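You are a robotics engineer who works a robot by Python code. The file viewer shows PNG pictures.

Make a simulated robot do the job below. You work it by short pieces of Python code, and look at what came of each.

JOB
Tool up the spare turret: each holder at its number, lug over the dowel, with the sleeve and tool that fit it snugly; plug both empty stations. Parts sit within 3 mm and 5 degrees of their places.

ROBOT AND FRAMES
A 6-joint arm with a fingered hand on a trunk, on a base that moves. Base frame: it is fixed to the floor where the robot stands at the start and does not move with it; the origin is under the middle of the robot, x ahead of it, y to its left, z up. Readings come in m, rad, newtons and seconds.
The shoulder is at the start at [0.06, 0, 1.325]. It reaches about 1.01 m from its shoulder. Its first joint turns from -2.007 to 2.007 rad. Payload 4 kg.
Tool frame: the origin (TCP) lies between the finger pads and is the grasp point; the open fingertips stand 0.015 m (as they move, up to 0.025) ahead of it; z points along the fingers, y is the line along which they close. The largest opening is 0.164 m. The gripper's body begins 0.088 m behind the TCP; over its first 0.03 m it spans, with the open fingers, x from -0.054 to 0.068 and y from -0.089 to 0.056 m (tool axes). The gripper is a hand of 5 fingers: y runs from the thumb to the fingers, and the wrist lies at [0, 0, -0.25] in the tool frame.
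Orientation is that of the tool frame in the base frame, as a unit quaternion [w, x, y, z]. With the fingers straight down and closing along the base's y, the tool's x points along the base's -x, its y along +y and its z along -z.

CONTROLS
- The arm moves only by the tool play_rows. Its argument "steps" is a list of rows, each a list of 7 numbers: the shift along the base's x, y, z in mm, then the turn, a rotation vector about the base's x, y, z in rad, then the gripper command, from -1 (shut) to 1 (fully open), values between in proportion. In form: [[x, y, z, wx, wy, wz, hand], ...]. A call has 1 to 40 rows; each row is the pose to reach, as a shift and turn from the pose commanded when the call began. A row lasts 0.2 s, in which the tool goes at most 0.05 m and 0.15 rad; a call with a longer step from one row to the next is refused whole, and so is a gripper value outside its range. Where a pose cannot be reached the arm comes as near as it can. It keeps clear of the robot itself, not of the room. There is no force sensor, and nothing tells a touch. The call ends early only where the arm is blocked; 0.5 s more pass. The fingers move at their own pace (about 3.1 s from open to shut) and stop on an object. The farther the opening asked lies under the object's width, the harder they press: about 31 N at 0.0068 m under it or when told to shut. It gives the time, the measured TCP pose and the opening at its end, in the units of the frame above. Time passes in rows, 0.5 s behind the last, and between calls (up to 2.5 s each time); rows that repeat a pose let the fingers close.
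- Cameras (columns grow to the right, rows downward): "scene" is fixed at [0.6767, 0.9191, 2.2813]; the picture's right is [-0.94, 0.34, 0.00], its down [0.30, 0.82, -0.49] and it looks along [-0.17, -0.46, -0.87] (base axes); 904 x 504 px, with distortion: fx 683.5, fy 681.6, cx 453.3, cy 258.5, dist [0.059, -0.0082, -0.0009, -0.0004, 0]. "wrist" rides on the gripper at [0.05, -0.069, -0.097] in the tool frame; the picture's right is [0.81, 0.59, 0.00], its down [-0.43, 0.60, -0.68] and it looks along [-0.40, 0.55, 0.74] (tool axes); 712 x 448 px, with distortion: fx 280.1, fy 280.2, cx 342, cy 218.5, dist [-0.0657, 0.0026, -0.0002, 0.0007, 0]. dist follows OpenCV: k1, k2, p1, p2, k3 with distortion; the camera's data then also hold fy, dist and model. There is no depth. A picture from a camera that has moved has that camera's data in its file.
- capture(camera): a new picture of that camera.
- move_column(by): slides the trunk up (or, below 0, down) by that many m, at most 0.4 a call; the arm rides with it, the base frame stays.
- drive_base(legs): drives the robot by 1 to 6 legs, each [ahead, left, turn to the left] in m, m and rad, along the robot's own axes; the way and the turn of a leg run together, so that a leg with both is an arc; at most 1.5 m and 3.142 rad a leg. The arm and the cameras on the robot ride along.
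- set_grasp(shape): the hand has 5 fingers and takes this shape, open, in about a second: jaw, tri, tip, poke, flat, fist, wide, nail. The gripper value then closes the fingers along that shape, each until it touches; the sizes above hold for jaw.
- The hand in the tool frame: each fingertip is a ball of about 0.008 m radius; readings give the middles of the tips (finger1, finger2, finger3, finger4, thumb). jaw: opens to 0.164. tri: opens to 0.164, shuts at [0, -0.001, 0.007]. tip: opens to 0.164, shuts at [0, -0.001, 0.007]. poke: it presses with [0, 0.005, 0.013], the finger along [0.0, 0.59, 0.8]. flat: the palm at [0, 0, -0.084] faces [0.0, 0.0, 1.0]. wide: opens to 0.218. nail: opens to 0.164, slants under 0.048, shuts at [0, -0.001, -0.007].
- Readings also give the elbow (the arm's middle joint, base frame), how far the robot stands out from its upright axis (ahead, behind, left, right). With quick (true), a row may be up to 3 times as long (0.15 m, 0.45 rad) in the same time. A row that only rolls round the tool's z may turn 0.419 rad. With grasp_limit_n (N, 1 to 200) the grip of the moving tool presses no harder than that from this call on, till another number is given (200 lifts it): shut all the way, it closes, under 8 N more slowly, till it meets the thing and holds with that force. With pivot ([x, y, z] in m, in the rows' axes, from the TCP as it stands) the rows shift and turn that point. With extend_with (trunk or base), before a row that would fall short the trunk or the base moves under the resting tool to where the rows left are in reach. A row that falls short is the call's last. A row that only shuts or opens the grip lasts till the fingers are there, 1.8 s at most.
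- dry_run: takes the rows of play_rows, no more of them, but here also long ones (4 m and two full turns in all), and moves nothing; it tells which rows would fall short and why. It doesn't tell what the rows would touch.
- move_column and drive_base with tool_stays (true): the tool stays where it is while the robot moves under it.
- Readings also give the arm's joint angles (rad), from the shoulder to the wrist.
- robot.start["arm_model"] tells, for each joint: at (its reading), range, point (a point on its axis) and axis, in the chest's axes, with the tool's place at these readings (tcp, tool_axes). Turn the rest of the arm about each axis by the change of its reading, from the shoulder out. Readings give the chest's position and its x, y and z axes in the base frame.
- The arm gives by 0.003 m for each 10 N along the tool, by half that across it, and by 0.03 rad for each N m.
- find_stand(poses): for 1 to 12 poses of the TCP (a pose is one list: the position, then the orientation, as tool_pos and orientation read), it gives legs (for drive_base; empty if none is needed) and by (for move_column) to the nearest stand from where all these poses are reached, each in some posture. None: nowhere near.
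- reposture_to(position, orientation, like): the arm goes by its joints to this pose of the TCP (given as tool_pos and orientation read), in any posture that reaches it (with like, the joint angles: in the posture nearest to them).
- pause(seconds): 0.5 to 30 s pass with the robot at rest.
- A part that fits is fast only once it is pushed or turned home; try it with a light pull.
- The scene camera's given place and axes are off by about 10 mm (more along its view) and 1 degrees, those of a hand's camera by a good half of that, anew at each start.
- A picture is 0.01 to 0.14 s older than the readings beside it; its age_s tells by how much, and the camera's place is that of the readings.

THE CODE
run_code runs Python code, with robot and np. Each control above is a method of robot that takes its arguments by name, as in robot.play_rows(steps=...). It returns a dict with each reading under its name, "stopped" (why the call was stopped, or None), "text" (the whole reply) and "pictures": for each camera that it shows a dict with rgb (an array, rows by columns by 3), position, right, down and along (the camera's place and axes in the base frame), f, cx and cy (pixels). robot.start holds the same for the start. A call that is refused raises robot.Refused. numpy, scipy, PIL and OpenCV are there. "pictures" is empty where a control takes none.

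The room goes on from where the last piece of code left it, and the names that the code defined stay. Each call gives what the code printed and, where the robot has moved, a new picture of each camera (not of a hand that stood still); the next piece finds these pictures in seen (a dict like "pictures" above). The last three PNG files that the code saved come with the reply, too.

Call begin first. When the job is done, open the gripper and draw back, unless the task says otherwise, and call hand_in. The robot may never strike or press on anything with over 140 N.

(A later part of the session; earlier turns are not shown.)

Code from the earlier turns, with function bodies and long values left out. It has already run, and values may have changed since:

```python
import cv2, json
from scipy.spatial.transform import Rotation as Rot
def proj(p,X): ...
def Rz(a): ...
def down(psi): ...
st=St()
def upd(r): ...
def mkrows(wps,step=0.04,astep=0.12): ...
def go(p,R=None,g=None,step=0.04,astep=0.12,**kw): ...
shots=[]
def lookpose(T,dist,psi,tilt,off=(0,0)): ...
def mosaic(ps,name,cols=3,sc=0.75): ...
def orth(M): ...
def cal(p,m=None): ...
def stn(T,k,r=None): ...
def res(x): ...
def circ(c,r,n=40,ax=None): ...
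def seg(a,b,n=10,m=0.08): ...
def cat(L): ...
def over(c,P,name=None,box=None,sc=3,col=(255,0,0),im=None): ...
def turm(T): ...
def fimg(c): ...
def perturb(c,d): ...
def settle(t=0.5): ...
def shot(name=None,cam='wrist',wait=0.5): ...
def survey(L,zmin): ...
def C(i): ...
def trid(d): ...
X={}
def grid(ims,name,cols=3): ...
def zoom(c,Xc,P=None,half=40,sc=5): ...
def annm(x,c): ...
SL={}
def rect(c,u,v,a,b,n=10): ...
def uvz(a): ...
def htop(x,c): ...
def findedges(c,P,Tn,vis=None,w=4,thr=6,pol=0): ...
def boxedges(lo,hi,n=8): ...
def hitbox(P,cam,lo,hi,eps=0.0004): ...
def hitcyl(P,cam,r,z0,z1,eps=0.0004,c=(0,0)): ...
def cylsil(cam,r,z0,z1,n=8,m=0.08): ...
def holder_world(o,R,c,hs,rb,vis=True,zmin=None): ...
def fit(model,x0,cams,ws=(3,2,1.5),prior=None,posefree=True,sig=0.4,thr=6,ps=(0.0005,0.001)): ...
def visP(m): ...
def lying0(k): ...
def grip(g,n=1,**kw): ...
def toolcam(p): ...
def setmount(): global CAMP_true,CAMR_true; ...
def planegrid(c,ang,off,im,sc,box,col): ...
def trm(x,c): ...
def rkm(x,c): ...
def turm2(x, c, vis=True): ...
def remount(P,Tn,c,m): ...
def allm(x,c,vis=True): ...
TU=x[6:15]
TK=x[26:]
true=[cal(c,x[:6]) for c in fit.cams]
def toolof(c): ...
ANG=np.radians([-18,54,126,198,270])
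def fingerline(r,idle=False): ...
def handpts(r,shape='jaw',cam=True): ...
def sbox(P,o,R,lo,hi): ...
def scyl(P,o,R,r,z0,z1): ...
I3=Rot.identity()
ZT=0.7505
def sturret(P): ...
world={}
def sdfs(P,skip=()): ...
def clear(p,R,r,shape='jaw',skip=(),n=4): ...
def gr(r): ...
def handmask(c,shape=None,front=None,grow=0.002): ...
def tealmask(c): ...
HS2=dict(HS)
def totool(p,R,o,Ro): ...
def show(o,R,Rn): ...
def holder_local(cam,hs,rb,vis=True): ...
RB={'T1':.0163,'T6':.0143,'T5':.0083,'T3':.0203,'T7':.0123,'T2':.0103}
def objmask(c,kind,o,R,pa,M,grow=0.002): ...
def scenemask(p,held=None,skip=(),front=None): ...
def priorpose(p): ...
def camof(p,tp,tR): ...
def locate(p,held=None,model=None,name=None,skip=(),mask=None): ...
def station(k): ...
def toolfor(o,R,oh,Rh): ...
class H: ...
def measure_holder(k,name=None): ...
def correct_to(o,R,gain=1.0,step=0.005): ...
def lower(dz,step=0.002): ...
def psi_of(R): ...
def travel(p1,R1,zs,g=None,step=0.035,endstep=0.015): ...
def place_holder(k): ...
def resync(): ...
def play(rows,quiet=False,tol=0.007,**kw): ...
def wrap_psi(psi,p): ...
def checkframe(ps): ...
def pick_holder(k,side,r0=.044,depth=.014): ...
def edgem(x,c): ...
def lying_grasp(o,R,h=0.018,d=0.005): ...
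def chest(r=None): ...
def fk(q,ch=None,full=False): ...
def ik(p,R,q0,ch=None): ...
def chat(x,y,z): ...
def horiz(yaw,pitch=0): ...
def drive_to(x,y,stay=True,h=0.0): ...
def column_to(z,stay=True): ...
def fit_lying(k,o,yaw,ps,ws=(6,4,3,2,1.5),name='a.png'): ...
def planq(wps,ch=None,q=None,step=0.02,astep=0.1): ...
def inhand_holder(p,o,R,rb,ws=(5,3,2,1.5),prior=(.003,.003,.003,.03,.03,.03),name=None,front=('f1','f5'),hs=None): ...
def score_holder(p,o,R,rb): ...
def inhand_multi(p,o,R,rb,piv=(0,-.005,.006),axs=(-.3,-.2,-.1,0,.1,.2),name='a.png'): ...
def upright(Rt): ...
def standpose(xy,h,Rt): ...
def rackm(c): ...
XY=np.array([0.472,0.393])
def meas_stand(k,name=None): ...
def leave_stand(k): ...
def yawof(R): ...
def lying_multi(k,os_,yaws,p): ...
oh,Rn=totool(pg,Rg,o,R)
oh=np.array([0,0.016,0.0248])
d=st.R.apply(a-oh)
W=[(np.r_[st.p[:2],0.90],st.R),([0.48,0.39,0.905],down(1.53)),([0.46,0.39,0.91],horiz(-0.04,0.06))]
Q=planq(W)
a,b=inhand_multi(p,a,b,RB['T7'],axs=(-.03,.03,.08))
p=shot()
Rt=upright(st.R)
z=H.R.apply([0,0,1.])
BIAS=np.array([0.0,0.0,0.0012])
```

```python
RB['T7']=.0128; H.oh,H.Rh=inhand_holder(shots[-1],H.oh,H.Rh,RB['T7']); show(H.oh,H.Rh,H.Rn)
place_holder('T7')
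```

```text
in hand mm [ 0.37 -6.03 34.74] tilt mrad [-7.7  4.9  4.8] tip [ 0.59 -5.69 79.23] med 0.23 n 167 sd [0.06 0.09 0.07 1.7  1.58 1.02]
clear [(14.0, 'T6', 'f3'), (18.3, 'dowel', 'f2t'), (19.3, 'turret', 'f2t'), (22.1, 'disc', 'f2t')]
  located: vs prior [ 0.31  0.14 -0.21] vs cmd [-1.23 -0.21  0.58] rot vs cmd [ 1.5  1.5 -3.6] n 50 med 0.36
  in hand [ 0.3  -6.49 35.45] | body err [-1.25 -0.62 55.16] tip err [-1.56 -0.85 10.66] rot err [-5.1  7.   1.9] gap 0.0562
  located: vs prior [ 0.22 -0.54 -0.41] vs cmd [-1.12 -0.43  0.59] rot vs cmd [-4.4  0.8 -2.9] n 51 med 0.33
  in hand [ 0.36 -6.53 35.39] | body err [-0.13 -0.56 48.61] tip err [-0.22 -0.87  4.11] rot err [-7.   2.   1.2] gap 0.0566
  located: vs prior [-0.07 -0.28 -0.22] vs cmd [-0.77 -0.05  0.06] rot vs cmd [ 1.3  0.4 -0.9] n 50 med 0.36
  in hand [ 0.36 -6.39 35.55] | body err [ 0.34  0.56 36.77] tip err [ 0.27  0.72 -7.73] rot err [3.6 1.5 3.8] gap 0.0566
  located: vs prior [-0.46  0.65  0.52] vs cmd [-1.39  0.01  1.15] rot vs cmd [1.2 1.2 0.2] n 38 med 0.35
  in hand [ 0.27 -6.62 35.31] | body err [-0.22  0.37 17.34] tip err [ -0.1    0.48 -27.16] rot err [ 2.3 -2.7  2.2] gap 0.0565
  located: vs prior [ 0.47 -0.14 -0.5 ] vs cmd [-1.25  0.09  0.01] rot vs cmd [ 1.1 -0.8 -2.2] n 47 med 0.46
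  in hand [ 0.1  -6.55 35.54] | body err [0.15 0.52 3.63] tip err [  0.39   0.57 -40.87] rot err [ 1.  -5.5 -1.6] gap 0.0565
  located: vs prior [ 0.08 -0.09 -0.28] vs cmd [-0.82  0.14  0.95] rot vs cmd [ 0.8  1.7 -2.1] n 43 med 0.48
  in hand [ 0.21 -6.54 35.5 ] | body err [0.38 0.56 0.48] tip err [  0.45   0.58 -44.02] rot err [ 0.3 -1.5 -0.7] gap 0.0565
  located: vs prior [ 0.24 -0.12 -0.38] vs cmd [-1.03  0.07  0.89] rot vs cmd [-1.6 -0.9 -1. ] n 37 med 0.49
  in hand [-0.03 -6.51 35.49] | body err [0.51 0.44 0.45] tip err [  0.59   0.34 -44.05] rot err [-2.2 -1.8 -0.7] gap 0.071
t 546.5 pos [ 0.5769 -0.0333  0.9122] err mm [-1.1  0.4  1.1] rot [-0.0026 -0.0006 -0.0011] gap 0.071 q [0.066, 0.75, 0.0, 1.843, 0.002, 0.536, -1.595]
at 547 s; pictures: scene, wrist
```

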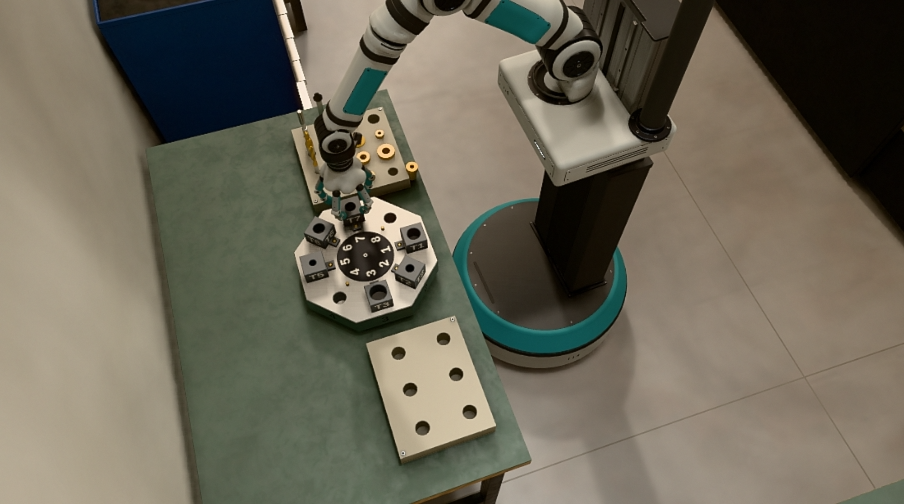

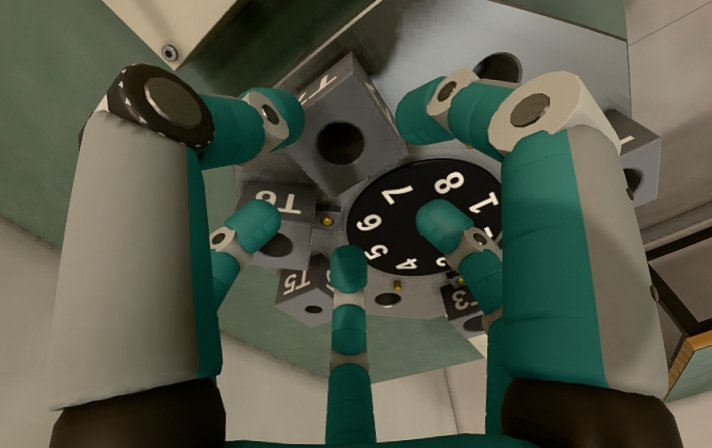

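```python
go(st.p+[0,0,.08],st.R,g=1,step=0.02,quiet=True); upd(robot.set_grasp(shape='wide')); st.g=1
psT=survey([(TU[:3],-0.3,0.4,0.31,(0,-0.1)),(TU[:3],-1.6,0.5,0.30,(0,-0.1)),(TU[:3],-2.8,0.4,0.31,(0,-0.1)),(TU[:3],-3.9,0.4,0.31,(0,-0.1))],0.94)
x=checkframe(psT); tc=fit.cams
for k in('T1','T2','T3','T5','T6','T7'):
    so,sR=station(int(k[1]))
    cams=[]
    for c in tc:
        c=dict(c); c['mask']=scenemask(shots[c['id']],skip=(k,),front=()); cams.append(c)
    def m(y,c,vis=True): return holder_world(y[:3],Rz(y[3])*sR,c,HS2,y[4],vis,zmin=0.82)
    y=fit(m,np.r_[so,0,RB[k]],cams,posefree=False,thr=4); print(k,((y[:3]-stn(np.r_[x,TU[4:]],int(k[1])))*1000).round(2),'yaw deg',np.degrees(y[3]).round(2),'bore',(y[4]*2000).round(2),fit.med)
    world[k]=('holder',y[:3],Rz(y[3])*sR,'in')
mosaic(psT,'a.png',2,1)
```

```text
t 561.3 pos [0.6135 0.0894 1.0036] err mm [-1.3 -0.9 -1.4] rot [-0.0007 -0.0065  0.0008] gap 0.2162 q [-0.157, 0.496, 0.0, 2.051, 0.047, 0.19, 2.443]
turret shift [-0.1176 -0.0637 -0.4169  0.6358] 0.15742124965577767 646
T1 [-0.05  0.51  0.9 ] yaw deg 0.19 bore 33.03 0.31030995938748984
T2 [-0.04  0.32  0.77] yaw deg -0.72 bore 20.91 0.30007839027084304
T3 [0.   0.4  0.55] yaw deg 0.59 bore 40.78 0.2685251010417934
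T5 [ 0.07 -0.32 -0.14] yaw deg -0.68 bore 16.87 0.33298122557735754
T6 [ 0.33 -0.81  0.13] yaw deg 0.13 bore 29.17 0.34620513129161756
T7 [ 0.04 -0.6   0.4 ] yaw deg -0.01 bore 26.5 0.32824922147387836
at 561 s; pictures: scene, wrist, a.png
```

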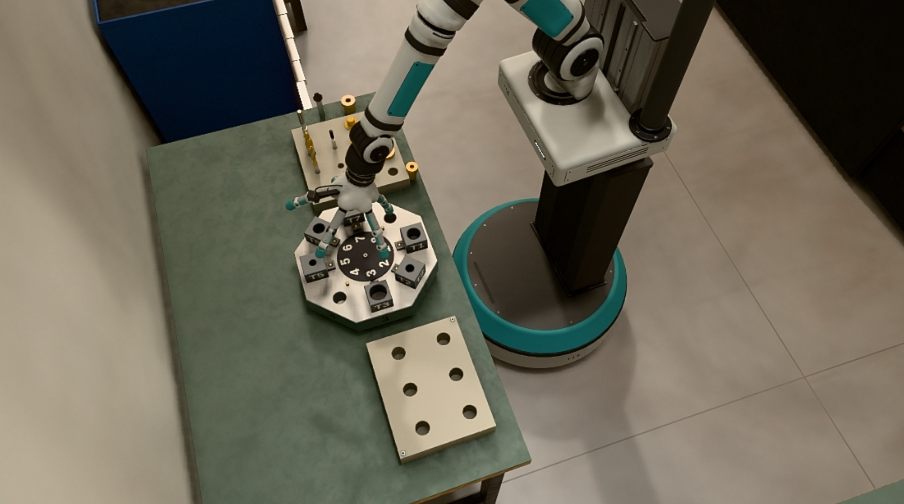

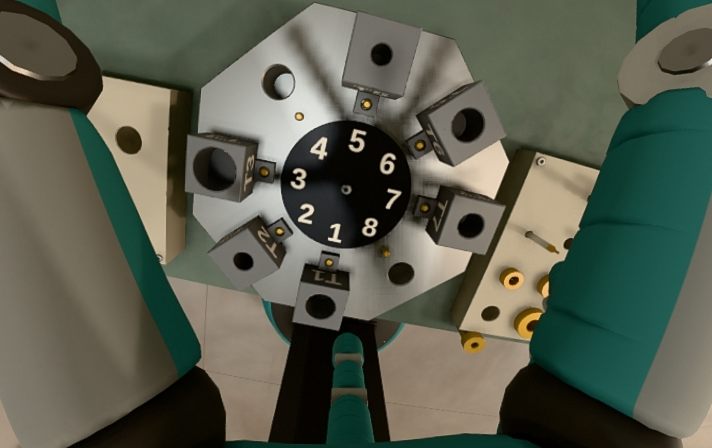

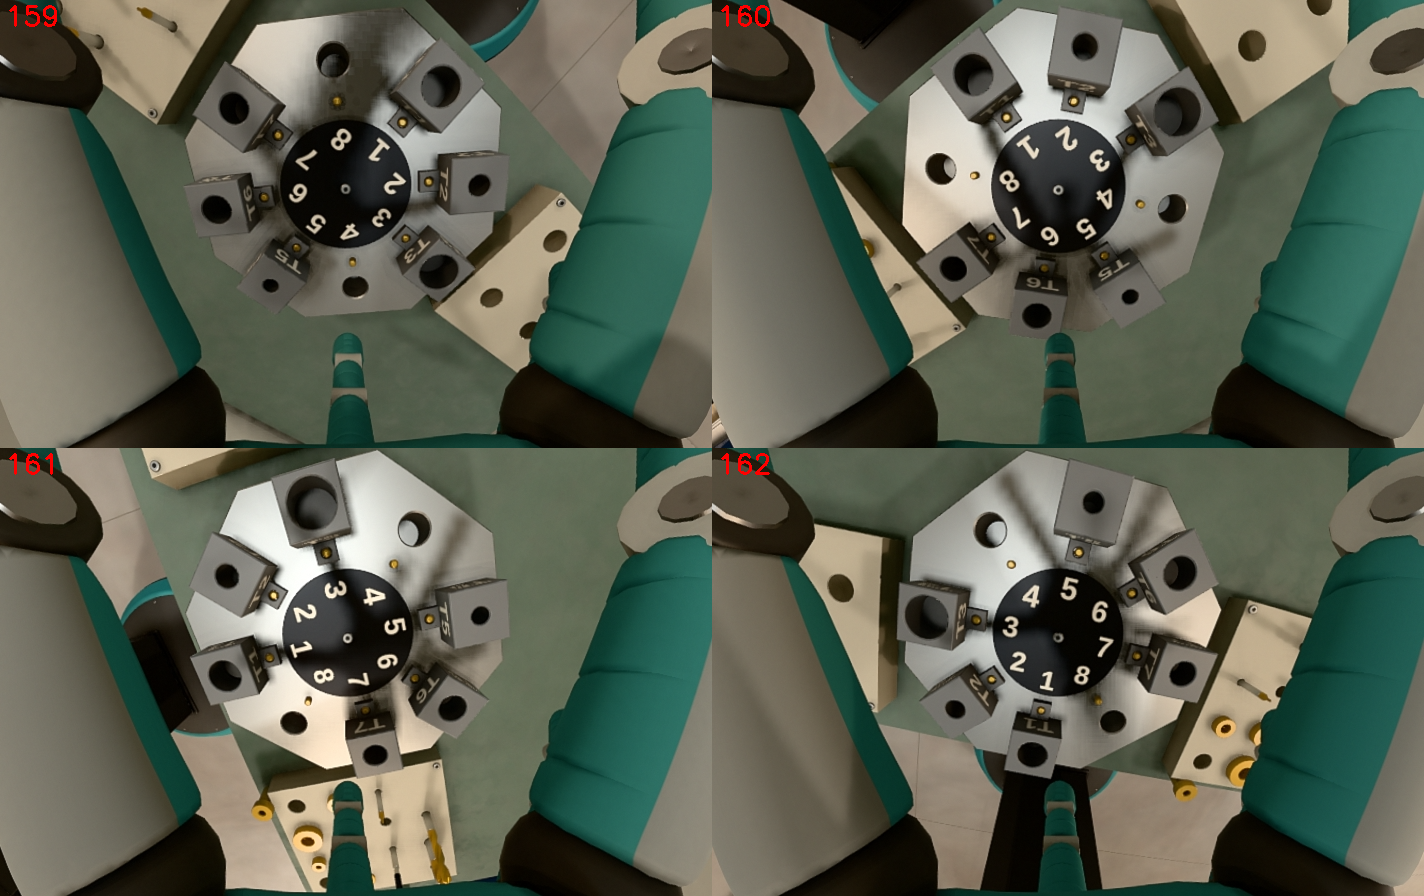

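```python
def handpts(r,shape='jaw',cam=True):
    P=[];Rr=[];lab=[]; rs=np.broadcast_to(r,5)
    for i,a in enumerate(ANG):
        L=fingerline(rs[i],shape=='wide' or (shape!='jaw' and i in(0,3)))
        for j,(r0,r1,n) in enumerate([(.008,.009,4),(.009,.010,5),(.010,.011,7)]):
            for t in np.arange(n)/n:
                q=L[j]*(1-t)+L[j+1]*t; P.append([q[0]*np.cos(a),q[0]*np.sin(a),q[1]]); Rr.append(r0+(r1-r0)*t); lab.append('f%d%s'%(i+1,'t' if j==0 and t==0 else ''))
    if cam:
        for a in np.arange(10)*np.pi/5: P.append([.035*np.cos(a),.035*np.sin(a),-.108]);Rr.append(.024);lab.append('palm')
        P.append([0,0,-.108]);Rr.append(.024);lab.append('palm')
        for z in(-.15,-.2,-.25,-.3): P.append([0,0,z]);Rr.append(.05);lab.append('wrist')
        P.append([.055,-.076,-.108]);Rr.append(.025);lab.append('cam')
    return np.array(P),np.array(Rr),lab
def handmask(c,shape=None,front=None,grow=0.002):
    tips=np.array(c['tips']); rs=np.hypot(tips[:,0],tips[:,1]); shape=shape or ('wide' if rs[1]>0.1 else 'tri' if rs[0]>0.094 else 'jaw')
    P,Rr,lab=handpts(np.clip(rs,.008,.09),shape,cam=False); tc=toolcam(c); M=np.zeros(c['rgb'].shape[:2],np.uint8)
    dirs=Rot.random(60,random_state=1).apply([0,0,1.])
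    for i in range(len(P)-1):
        if lab[i][:2]!=lab[i+1][:2] or (front is not None and lab[i][:2] not in front): continue
        Q=np.vstack([P[i]+dirs*(Rr[i]+grow),P[i+1]+dirs*(Rr[i+1]+grow)]); z=(Q-tc['position'])@tc['along']
        Q=Q[z>0.35*np.linalg.norm(Q-tc['position'],axis=1)]
        if len(Q)>3: cv2.fillConvexPoly(M,cv2.convexHull(np.round(proj(tc,Q)).astype(np.int32)),1)
    return M.astype(bool)
def vclear(p,R,r,shape,skip=(),top=0.99):
    "least clearance on the way straight down to p"
    return min(clear(np.r_[p[:2],z],R,r,shape,skip,1)[0] for z in np.arange(p[2],top,0.008))
views=[((0.43,-0.19,0.79),-0.9,-0.15,0.19,(0,-0.05)),((0.47,-0.33,0.80),-0.9,-0.15,0.20,(0,-0.05)),((0.51,-0.43,0.79),0.6,-0.1,0.21,(0,-0.05)),((0.59,-0.33,0.83),1.3,-0.1,0.21,(0,-0.05)),((0.585,-0.25,0.83),-3.9,-0.1,0.22,(0,-0.05)),((0.58,-0.22,0.82),-2.2,-0.05,0.22,(0,-0.05)),((0.575,-0.26,0.82),-0.9,-0.15,0.21,(0,-0.05))]
VP=[]
for Tg,psi,tilt,dist,off in views:
    p,R=lookpose(Tg,dist,psi,tilt,off)
    while vclear(p,R,.1,'wide')[0]<15: p[2]+=0.005
    VP.append((p,R)); print(p,vclear(p,R,.1,'wide'),wrap_psi(psi,p),ik(p,R,st.last['joint angles'][:6]+[-1.571-psi-0.5])[0].round(2))
```

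```text
[ 0.387  -0.1919  0.834 ] (36.0, 'D', 'f4t') -0.8999999999999999 [ 0.59  0.78  0.    2.28 -1.18 -0.1  -0.08]
[ 0.4196 -0.3322  0.8507] (29.4, 'tap', 'f3t') -0.8999999999999999 [ 0.81  0.84  0.    1.95  0.43  0.28 -1.88]
[ 0.5085 -0.485   0.8502] (48.8, 'P2', 'f3t') 0.6000000000000005 [ 0.85  1.24  0.    1.04  3.23 -0.94 -6.22]
[ 0.6243 -0.373   0.8902] (37.3, 'tap', 'f3t') -4.983185307179586 [ 0.6   1.23  0.    0.95  0.04  1.06 -3.49]
[ 0.6461 -0.2386  0.9072] (16.6, 'reamer', 'f2t') -3.9 [ 0.37  1.06  0.    1.25 -0.06  0.93  2.  ]
[ 0.5619 -0.1642  0.8902] (17.2, 'mill', 'f3t') -2.2 [ 0.3   0.82  0.    1.8  -0.08  0.5   0.4 ]
[ 0.5171 -0.2625  0.8823] (16.5, 'drill', 'f3') -0.8999999999999995 [ 0.57  0.8   0.    1.88  0.26  0.35 -1.47]
at 561 s; pictures: none, as the robot has not moved
```

```python
column_to(1.2)
views=[((0.43,-0.19,0.79),-0.9,0.1,0.19,(0,-0.1)),((0.47,-0.33,0.80),-0.9,-0.05,0.20,(0,-0.05)),((0.51,-0.43,0.79),0.3,-0.1,0.21,(0,-0.05)),((0.575,-0.26,0.82),-0.9,-0.15,0.21,(0,-0.05)),((0.58,-0.22,0.82),-2.2,-0.05,0.22,(0,-0.05)),((0.585,-0.25,0.83),-3.7,-0.1,0.22,(0,-0.05)),((0.585,-0.34,0.83),-4.5,-0.1,0.21,(0,-0.05))]
n0=len(shots)
for Tg,psi,tilt,dist,off in views:
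    p,R=lookpose(Tg,dist,psi,tilt,off)
    while vclear(p,R,.1,'wide')[0]<15: p[2]+=0.005
    travel(p,R,0.97); shot(); print(st.last['joint angles'])
go(np.r_[st.p[:2],0.98],st.R,step=0.02)
psK=shots[n0:]; mosaic(psK[:4],'a.png',2,1.2); mosaic(psK[4:],'b.png',2,1.2)
```

```text
chest [0.0023, -0.0012, 1.203] None [0.6128, 0.0916, 1.0049]
[0.475, 0.63, 0.0, 2.155, -0.112, 0.452, -1.042]
[0.757, 0.705, 0.0, 1.944, 0.066, 0.466, -1.489]
[0.873, 1.066, 0.0, 1.222, 0.103, 0.908, -2.808]
[0.562, 0.667, 0.0, 1.918, 0.199, 0.447, -1.41]
[0.3, 0.686, 0.0, 1.84, -0.07, 0.59, 0.386]
[0.349, 0.932, 0.0, 1.34, -0.079, 0.942, 1.826]
[0.557, 1.122, 0.0, 0.997, -0.017, 1.115, 2.381]
t 606.0 pos [ 0.6348 -0.3626  0.9817] err mm [-0.5 -0.4  1.7] rot [-0.0059 -0.0011  0.002 ] gap 0.2162 q [0.559, 0.984, 0.0, 1.012, -0.017, 1.237, 2.379]
at 606 s; pictures: scene, wrist, a.png, b.png
```

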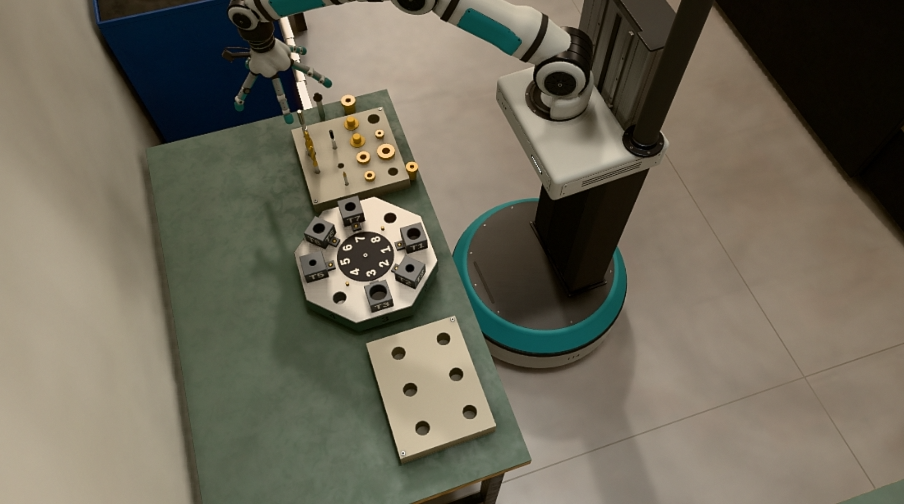

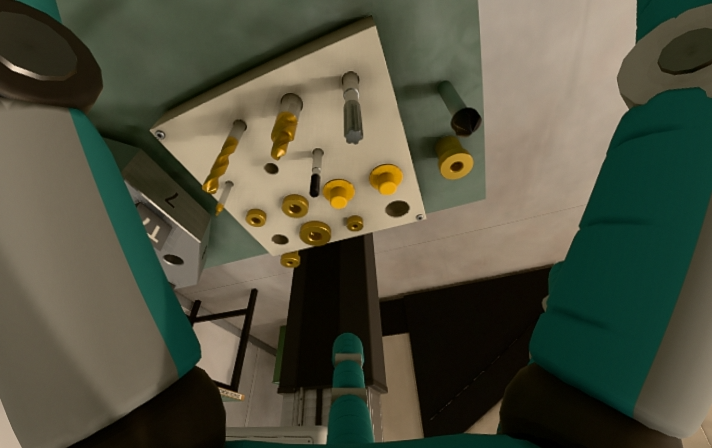

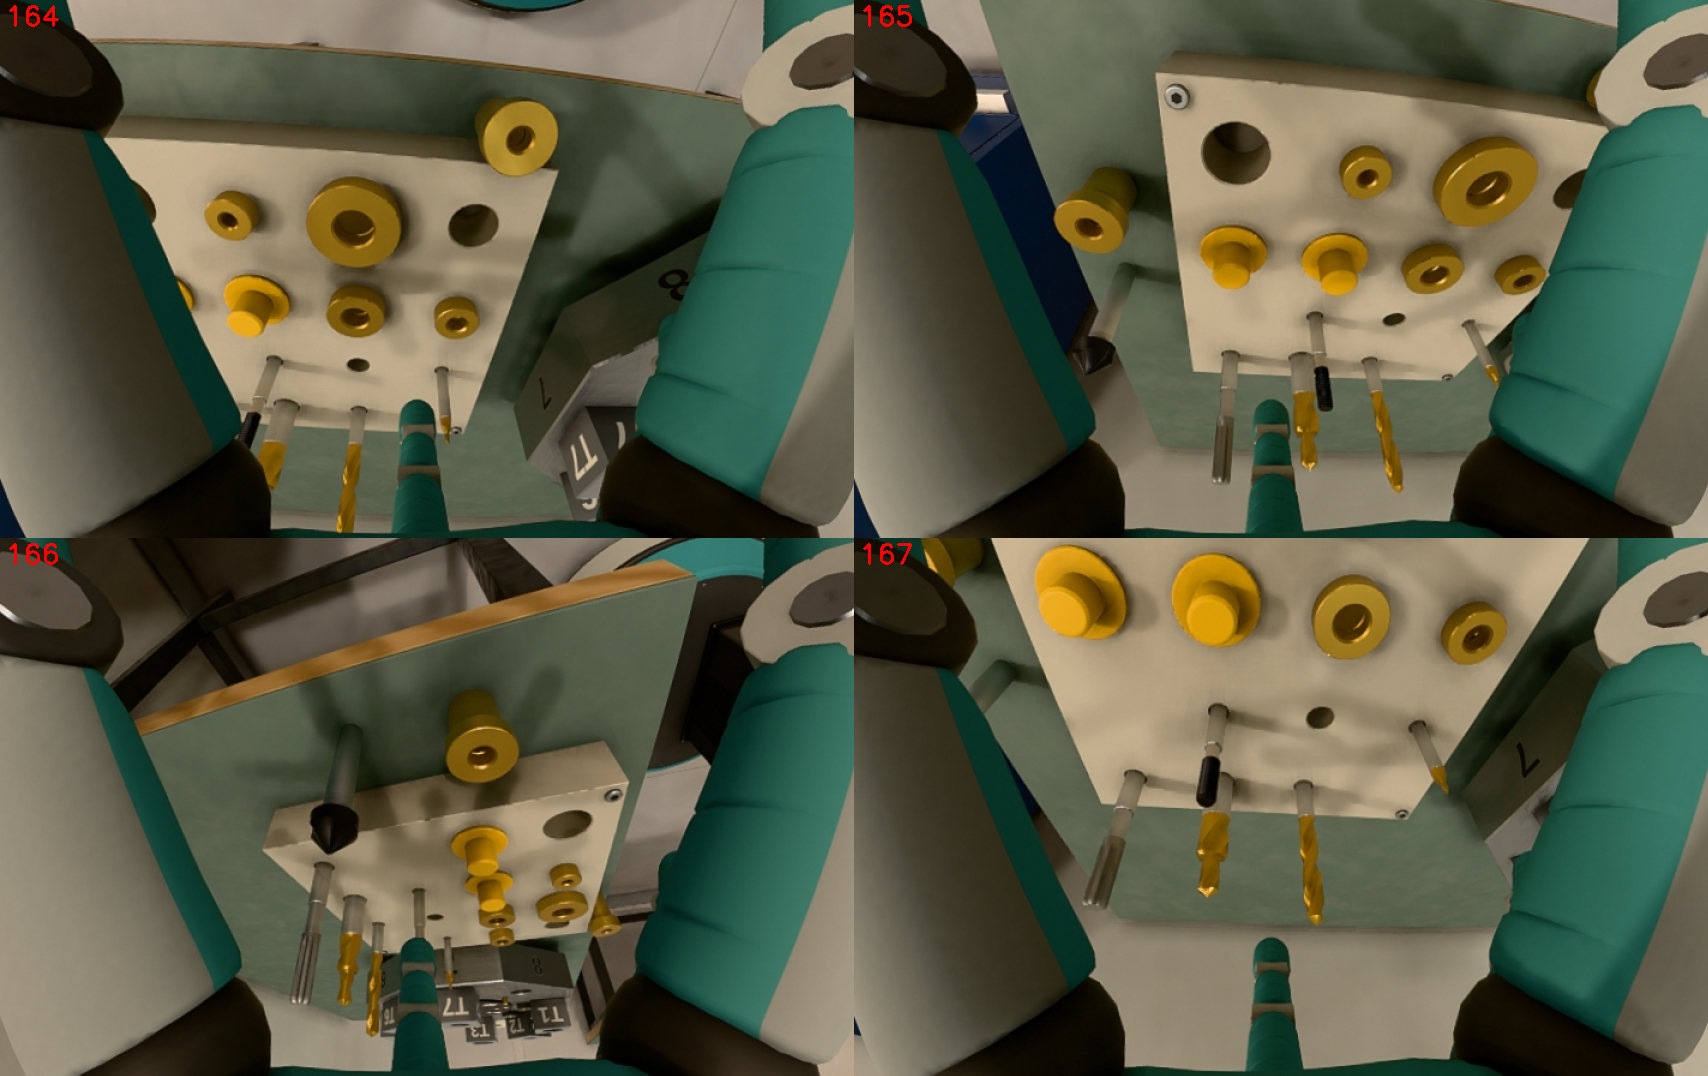

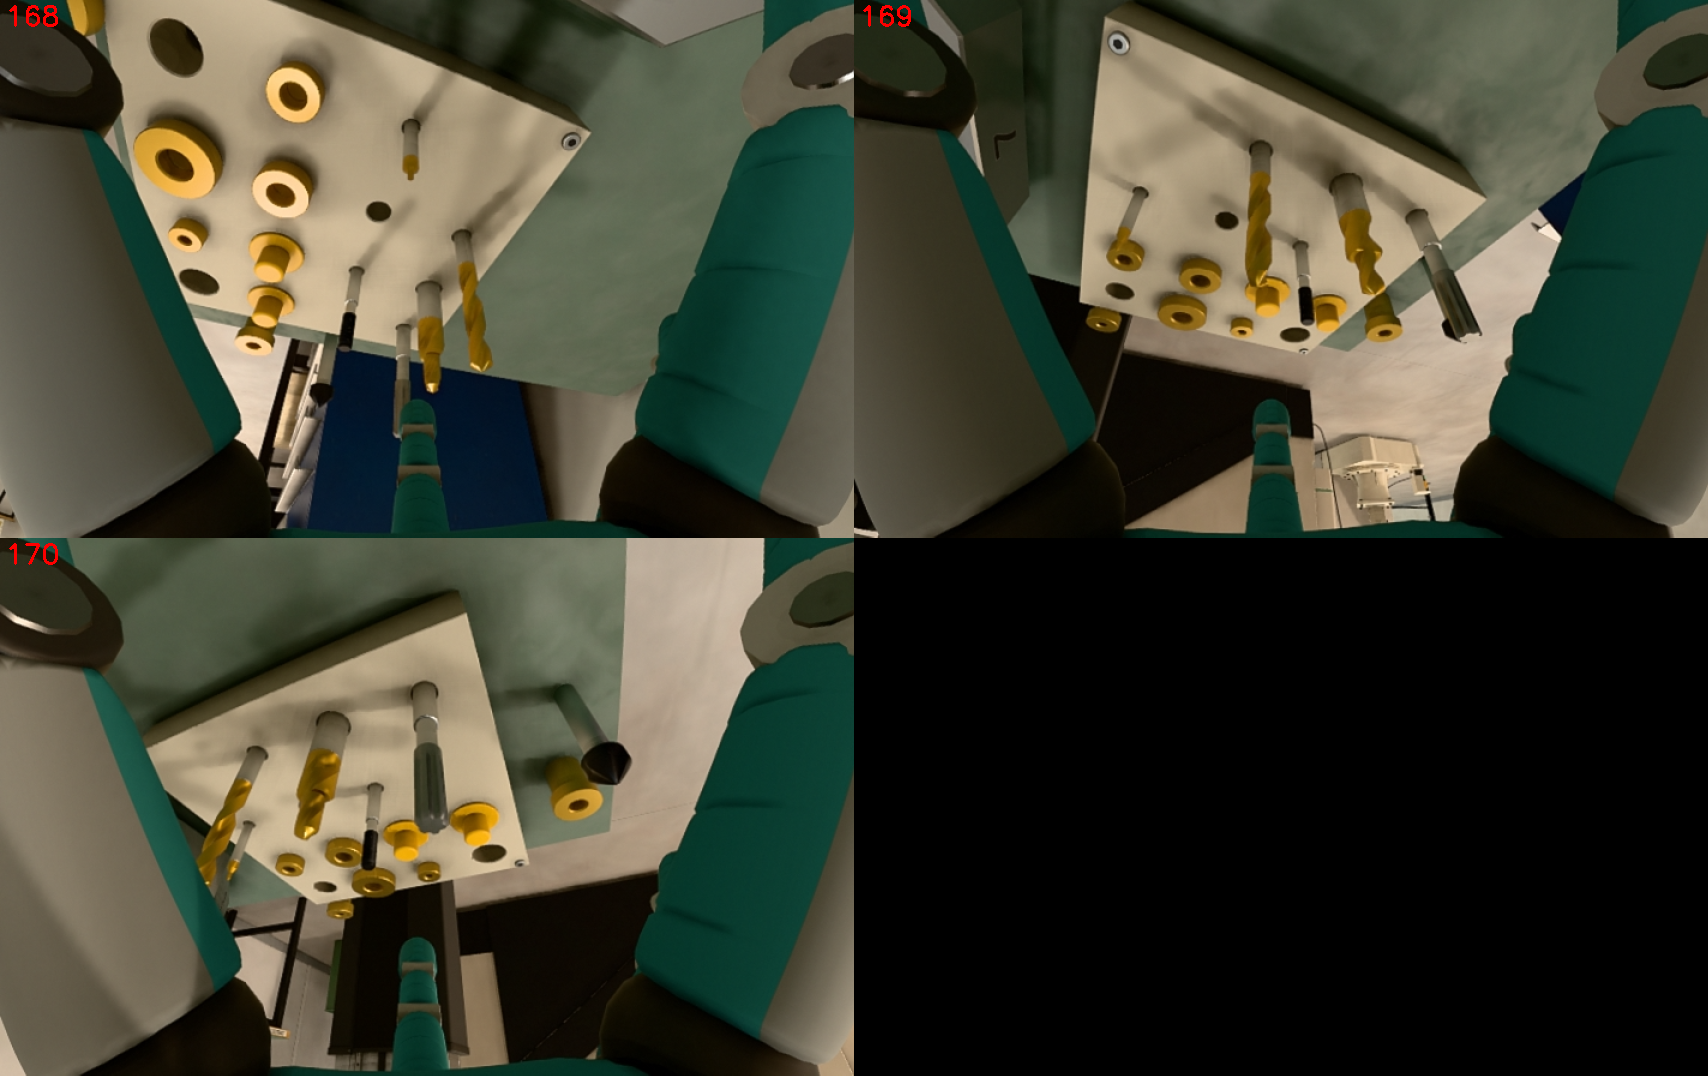

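```python
def tkm(c): return trm(TK,c)
KC=[]
for p in psK:
    tp,tR=locate(p,model=tkm,mask=handmask(p)|tealmask(p)); c=camof(p,tp,tR); c['mask']=handmask(p)|tealmask(p); KC.append(c)
TL={}
for k,r,z0,z1 in[('mill',.01,.795,.815),('csink',.008,.756,.81),('reamer',.007,.795,.818),('drill',.006,.795,.815),('tap',.005,.795,.818),('cdrill',.004,.795,.83)]:
    def m(x,c):
        o=np.r_[x[:2],0]; P,Tn=cylsil(c['position']-o,x[2],z0,z1,16); return P+o,Tn
    x=fit(m,np.r_[X[k][:2],r],KC,posefree=False,ws=(3,2,1.5),thr=3); TL[k]=x; print(k,x[:2],'dia',x[2]*2000,fit.med,fit.n)
def profile(c,xy,z0,z1,hw=0.02,sc=6000):
    d=(c['position']-np.r_[xy,0])*[1,1,0]; d/=np.linalg.norm(d); t=np.cross([0,0,1.],d)
    zz,rr=np.meshgrid(np.arange(z1,z0,-1/sc),np.arange(-hw,hw,1/sc),indexing='ij')
    uv=proj(c,(np.r_[xy,0]+rr[...,None]*t+zz[...,None]*[0,0,1.]).reshape(-1,3)).reshape(*zz.shape,2).astype(np.float32)
    im=cv2.remap(c['rgb'],uv[...,0],uv[...,1],cv2.INTER_CUBIC)
    for z in np.arange(np.ceil(z0*100)/100,z1,0.01):
        y=int((z1-z)*sc); cv2.line(im,(0,y),(14,y),(255,0,0),1); cv2.putText(im,'%d'%round(z*1000),(16,y+4),0,0.4,(255,0,0),1)
    return im
grid([profile(KC[i],TL[k][:2],.745,.915,.017) for k,i in[('mill',3),('mill',2),('csink',2),('csink',1),('reamer',2),('drill',3),('tap',1),('cdrill',0)]],'a.png',8)
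```

```text
located: vs prior [-0.06 -0.69  0.68] vs cmd [ 0.13 -0.36  1.49] rot vs cmd [3.  4.9 3. ] n 104 med 0.16
  located: vs prior [ 0.6  -0.16  0.4 ] vs cmd [-0.25 -1.02  1.93] rot vs cmd [0.3 8.6 6.1] n 123 med 0.14
  located: vs prior [0.3  0.68 0.3 ] vs cmd [0.61 0.82 1.58] rot vs cmd [1.2 4.3 1.5] n 164 med 0.19
  located: vs prior [ 0.39  0.68 -0.37] vs cmd [0.79 0.09 1.91] rot vs cmd [5.  5.8 6.8] n 90 med 0.12
  located: vs prior [-0.56 -0.37 -0.06] vs cmd [ 0.26 -0.29  2.22] rot vs cmd [1.3 2.  3.3] n 115 med 0.15
  located: vs prior [-0.1  -0.3   0.07] vs cmd [-0.18 -0.7   2.33] rot vs cmd [ 1.4 -0.4  8.1] n 176 med 0.11
  located: vs prior [0.08 0.45 0.08] vs cmd [0.38 0.73 2.16] rot vs cmd [-5.  -1.   2.5] n 152 med 0.15
mill [ 0.617  -0.2945] dia 20.119167046114658 0.22498198813715992 210
csink [ 0.5501 -0.4469] dia 15.669200415859011 0.22947284696831405 155
reamer [ 0.6142 -0.3581] dia 13.971760692334128 0.1545209871940571 190
drill [ 0.6198 -0.2306] dia 12.04396158241705 0.1726443673456997 218
tap [ 0.5532 -0.2916] dia 9.908154242697107 0.12488755554649235 222
cdrill [ 0.5588 -0.1641] dia 7.907485283466647 0.1183153892308352 222
at 606 s; pictures: a.png
```

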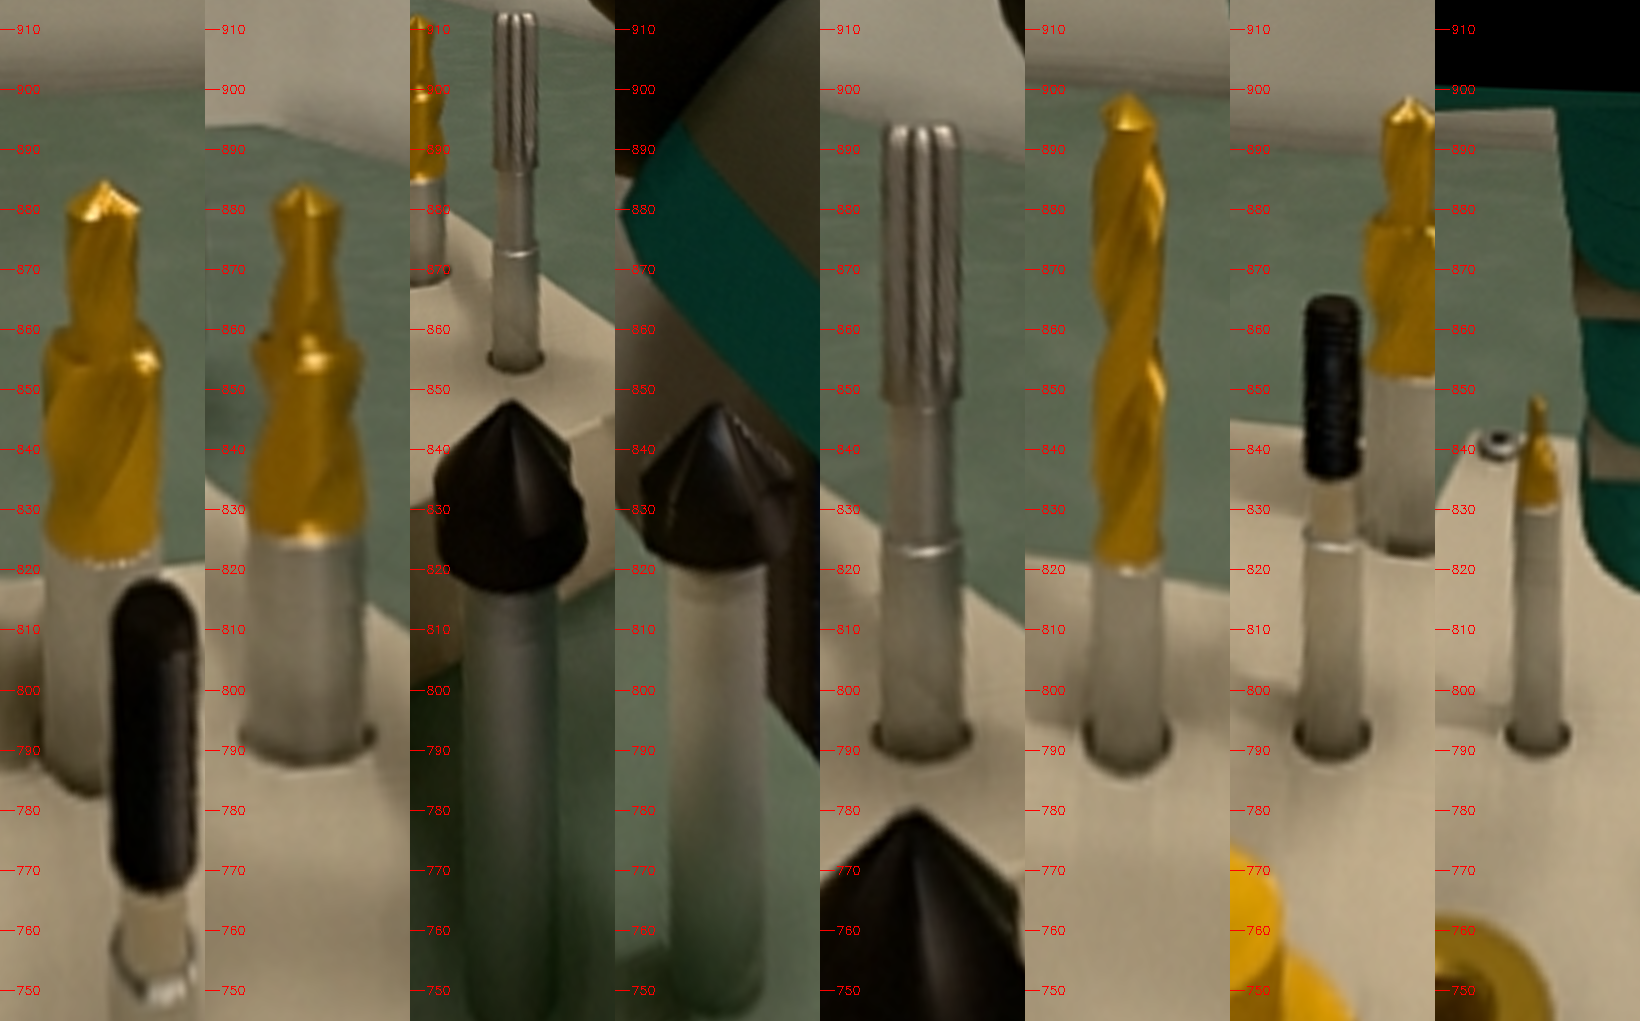

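```python
grid([profile(KC[i],xy,.735,.835,.03,sc=6000) for xy,i in[(SL['E'][:2],1),(SL['E'][:2],6),(SL['E'][:2],2),(SL['F'][:2],2),(SL['F'][:2],0),(SL['A'][:2],2),(SL['B'][:2],0),(SL['D'][:2],0),(X['P2'][:2],2),(X['P1'][:2],0)]],'a.png',5)
grid([zoom(KC[i],SL[k][:3],None,50,5) for k,i in[('A',0),('B',3),('C',3),('D',0),('E',2),('F',0)]],'b.png',3)
```

```text
at 606 s; pictures: a.png, b.png
```

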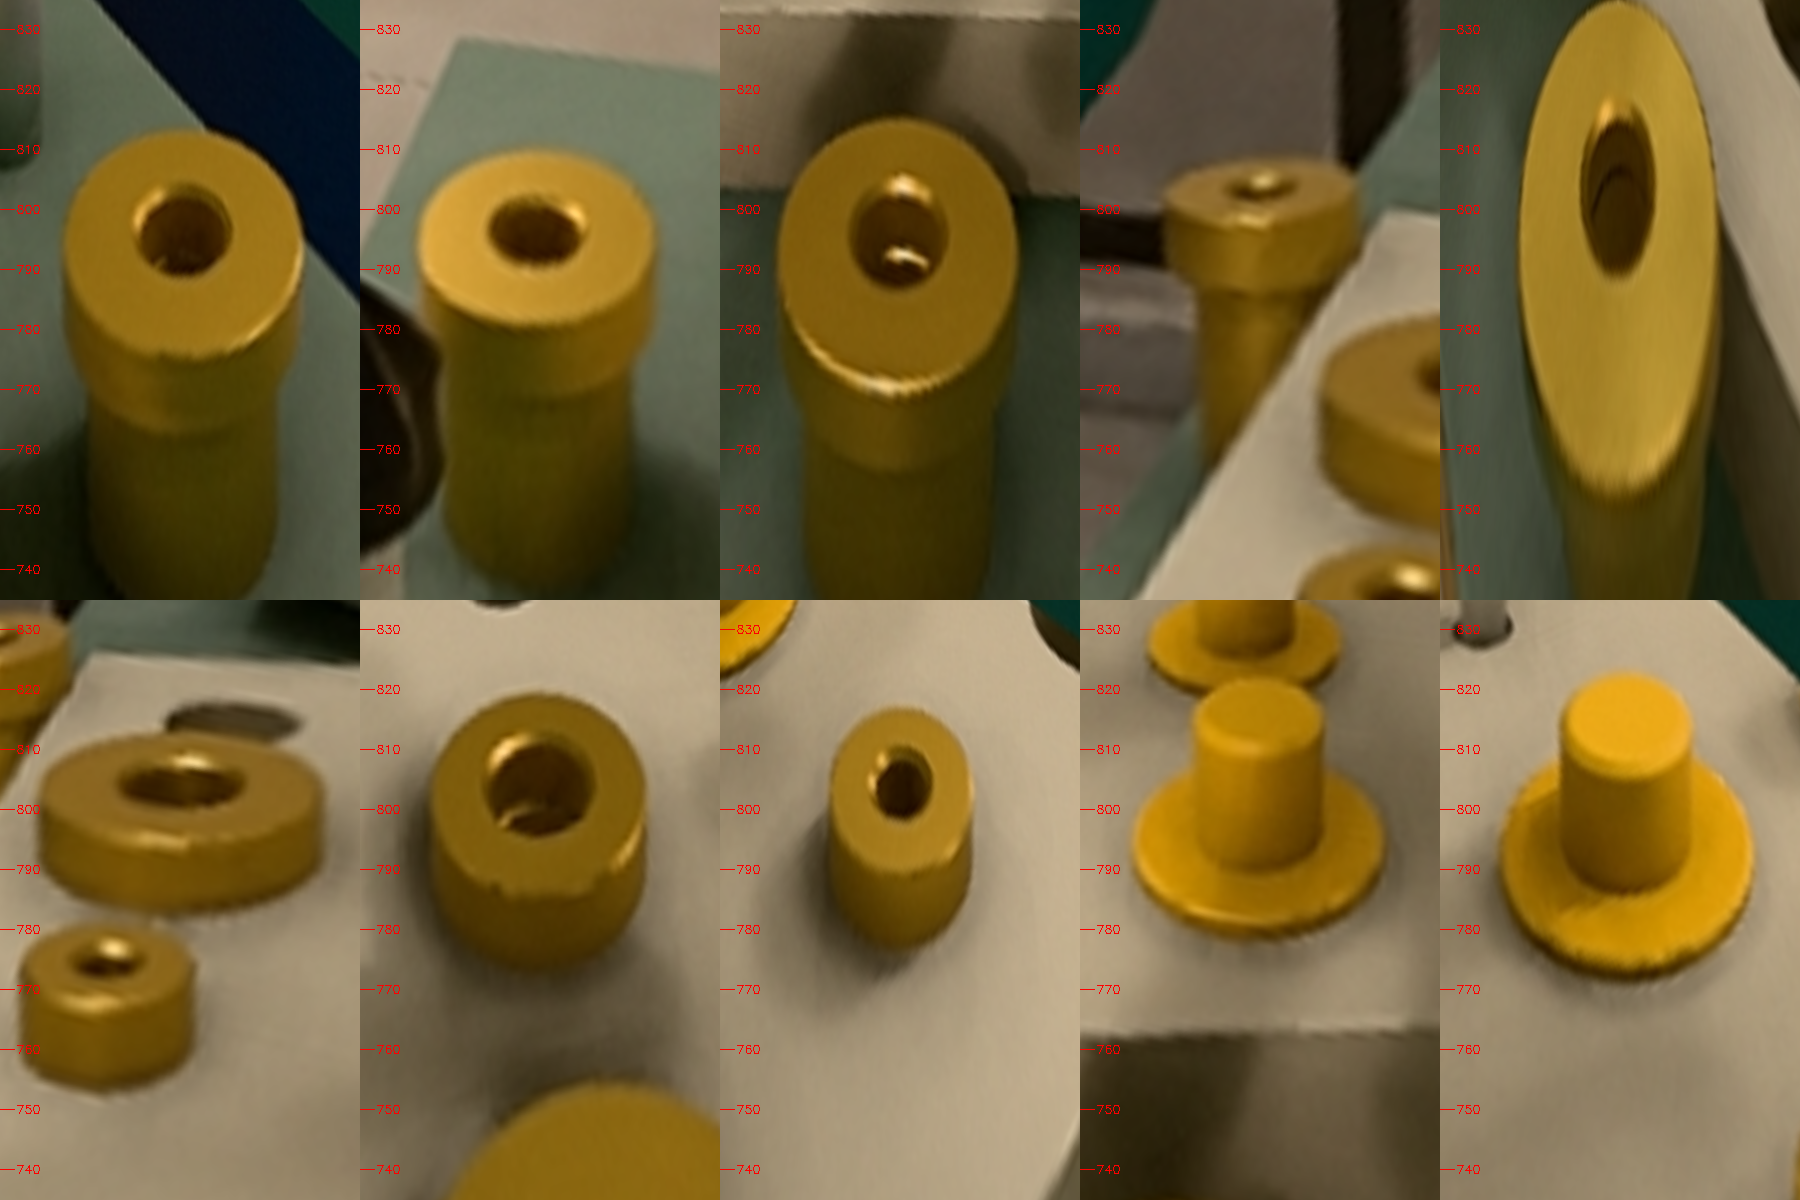

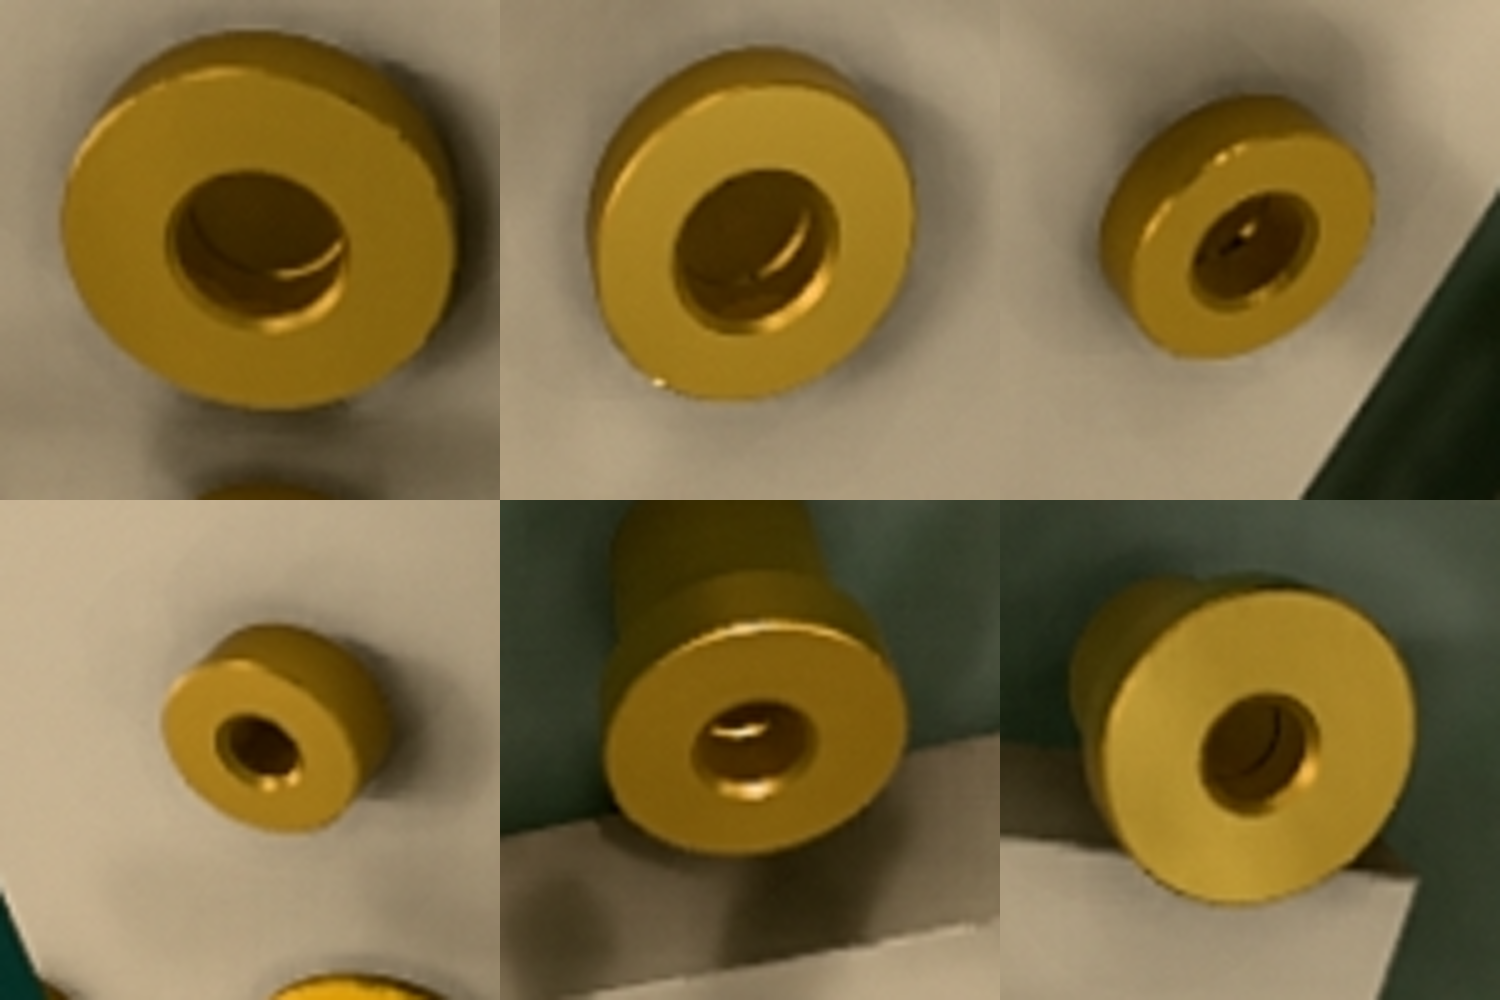

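```python
def sor_local(cam,prof,bore=None,vis=True,nsil=12,nrim=40,skipseg=()):
    "prof: (r,z) from the top's edge down to the bottom's edge; top and bottom are flat"
    prof=np.array(prof,float); L=[];V=[]; a=np.arange(nrim)*2*np.pi/nrim; a=a+np.arctan2(cam[1],cam[0]); e=np.c_[np.cos(a),np.sin(a),0*a]; t=np.c_[-np.sin(a),np.cos(a),0*a]
    N=[np.array([0,1.])]+[np.array([-(prof[i+1,1]-prof[i,1]),prof[i+1,0]-prof[i,0]]) for i in range(len(prof)-1)]+[np.array([0,-1.])]
    for i,(r,z) in enumerate(prof):
        P=e*r+[0,0,z]; L.append((P,t))
        if vis:
            d=cam-P; f=[(d*(e*n[0]+[0,0,n[1]])).sum(1)>0 for n in(N[i],N[i+1])]; convex=N[i][0]*N[i+1][1]-N[i][1]*N[i+1][0]<0
            V.append((f[0]!=f[1])&convex)
    for i in range(len(prof)-1):
        if abs(prof[i,0]-prof[i+1,0])<2e-4 and prof[i,1]-prof[i+1,1]>0.004:
            n=nsil if prof[i,1]-prof[i+1,1]<0.02 else 2*nsil
            L.append(cylsil(cam,prof[i,0],prof[i,1],prof[i+1,1],n,0.04)); V.append(np.full(2*n,i not in skipseg))
    P,Tn=cat(L)
    if vis:
        V=np.concatenate(V); d=cam-P; d/=np.linalg.norm(d,axis=1,keepdims=True); zz=prof[::-1,1]+np.arange(len(prof))*1e-9
        for s_ in np.arange(0.001,0.1,0.001):
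            Q=P+d*s_; V&=~(np.hypot(Q[:,0],Q[:,1])<np.interp(Q[:,2],zz,prof[::-1,0],left=0,right=0)-0.0002)
    if bore is not None:
        ri,ch=bore; z=prof[0,1]; P=np.vstack([P,e*(ri+ch)+[0,0,z],e*ri+[0,0,z-ch]]); Tn=np.vstack([Tn,t,t])
        if vis: ca=np.cos(np.arange(nrim)*2*np.pi/nrim); V=np.r_[V,ca>-0.3,ca<-0.6]
    return P,Tn,(V if vis else None)
def sor_world(o,R,c,prof,bore=None,vis=True,zmin=None,**kw):
    P,Tn,V=sor_local(R.inv().apply(c['position']-o),prof,bore,vis,**kw); P=R.apply(P)+o
    if vis and zmin is not None: V&=P[:,2]>zmin
    return P,R.apply(Tn),V
def sprof(ro,rb,L,ch=0.0008,hc=0.012): return [(ro-ch,0),(ro,-ch),(ro,-hc+ch),(ro-ch,-hc),(rb,-hc),(rb,-hc-L+0.001),(rb-0.001,-hc-L)]
SV={}; ims=[]
for k,D_,d_ in[('A',40,20),('B',28,16),('C',20,12),('D',16,8),('E',32,14),('F',25,10)]:
    free=k in'EF'
    def m(x,c,vis=True): return sor_world(x[:3],I3,c,sprof(x[3],x[5],x[6]),(x[4],0.001),vis,zmin=0.74 if free else 0.791)
    cams=[c for c in KC if abs(proj(c,SL[k][:3])[0]-[350,200]).max()<260 and np.linalg.norm(c['position']-SL[k][:3])<0.3]+([true[i] for i in(19,22,23,24)] if free else [])
    x=fit(m,np.r_[SL[k][:3],(D_+8)/2000,d_/2000+.0003,D_/2000,SL[k][2]-ZT-.012 if free else .035],cams,posefree=False,prior=[.01]*5+[.001,.003],thr=4,ws=(2.5,2,1.5)); SV[k]=x
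    print(k,x[:3],'collar,ID,body',(x[3:6]*2000).round(2),'L',(x[6]*1000).round(1),round(fit.med,2),len(cams))
    cams.sort(key=lambda c:np.linalg.norm(c['position']-x[:3])); ims+=[zoom(c,x[:3]-[0,0,.01],visP(m(x,c)),55,4) for c in cams[:2]]
grid(ims,'a.png',4)
def pprof(rk,hk,rf,tf,rs=0.015,Ls=0.02): return [(rk-.001,0),(rk,-.001),(rk,-hk),(rf-.001,-hk),(rf,-hk-.001),(rf,-hk-tf+.0005),(rf-.0005,-hk-tf),(rs,-hk-tf),(rs,-hk-tf-Ls+.001),(rs-.001,-hk-tf-Ls)]
PV={}; ims=[]
for k in('P1','P2'):
    def m(x,c,vis=True): return sor_world(x[:3],I3,c,pprof(*x[3:7]),None,vis,zmin=0.791)
    x=fit(m,np.r_[X[k][:2],.816,.011,.02,.0205,.003],KC,posefree=False,prior=[.01]*6+[.0007],thr=4,ws=(3,2,1.5)); PV[k]=x; print(k,x*1000,fit.med)
    ims+=[zoom(c,x[:3]-[0,0,.01],visP(m(x,c)),55,4) for c in KC[1:4]]
grid(ims,'b.png',3)
```

```text
A [ 0.4283 -0.2224  0.8049] collar,ID,body [47.68 20.24 40.  ] L 35.0 0.2 3
B [ 0.4922 -0.2252  0.8048] collar,ID,body [35.79 16.26 28.  ] L 35.0 0.21 5
C [ 0.495  -0.1614  0.8047] collar,ID,body [27.97 12.2  20.  ] L 35.0 0.19 5
D [ 0.4258 -0.2861  0.8048] collar,ID,body [23.93  8.23 16.  ] L 35.0 0.24 3
E [ 0.4696 -0.4373  0.7973] collar,ID,body [39.18 14.44 31.47] L 34.0 0.25 6
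F [ 0.3808 -0.1477  0.8041] collar,ID,body [32.41  9.86 22.52] L 37.6 0.27 5
P1 [ 489.5038 -288.8595  816.3072   10.8273   19.2682   20.7106    4.26  ] 0.1880756178202495
P2 [ 486.7816 -352.5016  816.4119   10.8368   19.3168   20.6741    4.345 ] 0.24379155875761974
at 606 s; pictures: a.png, b.png
```

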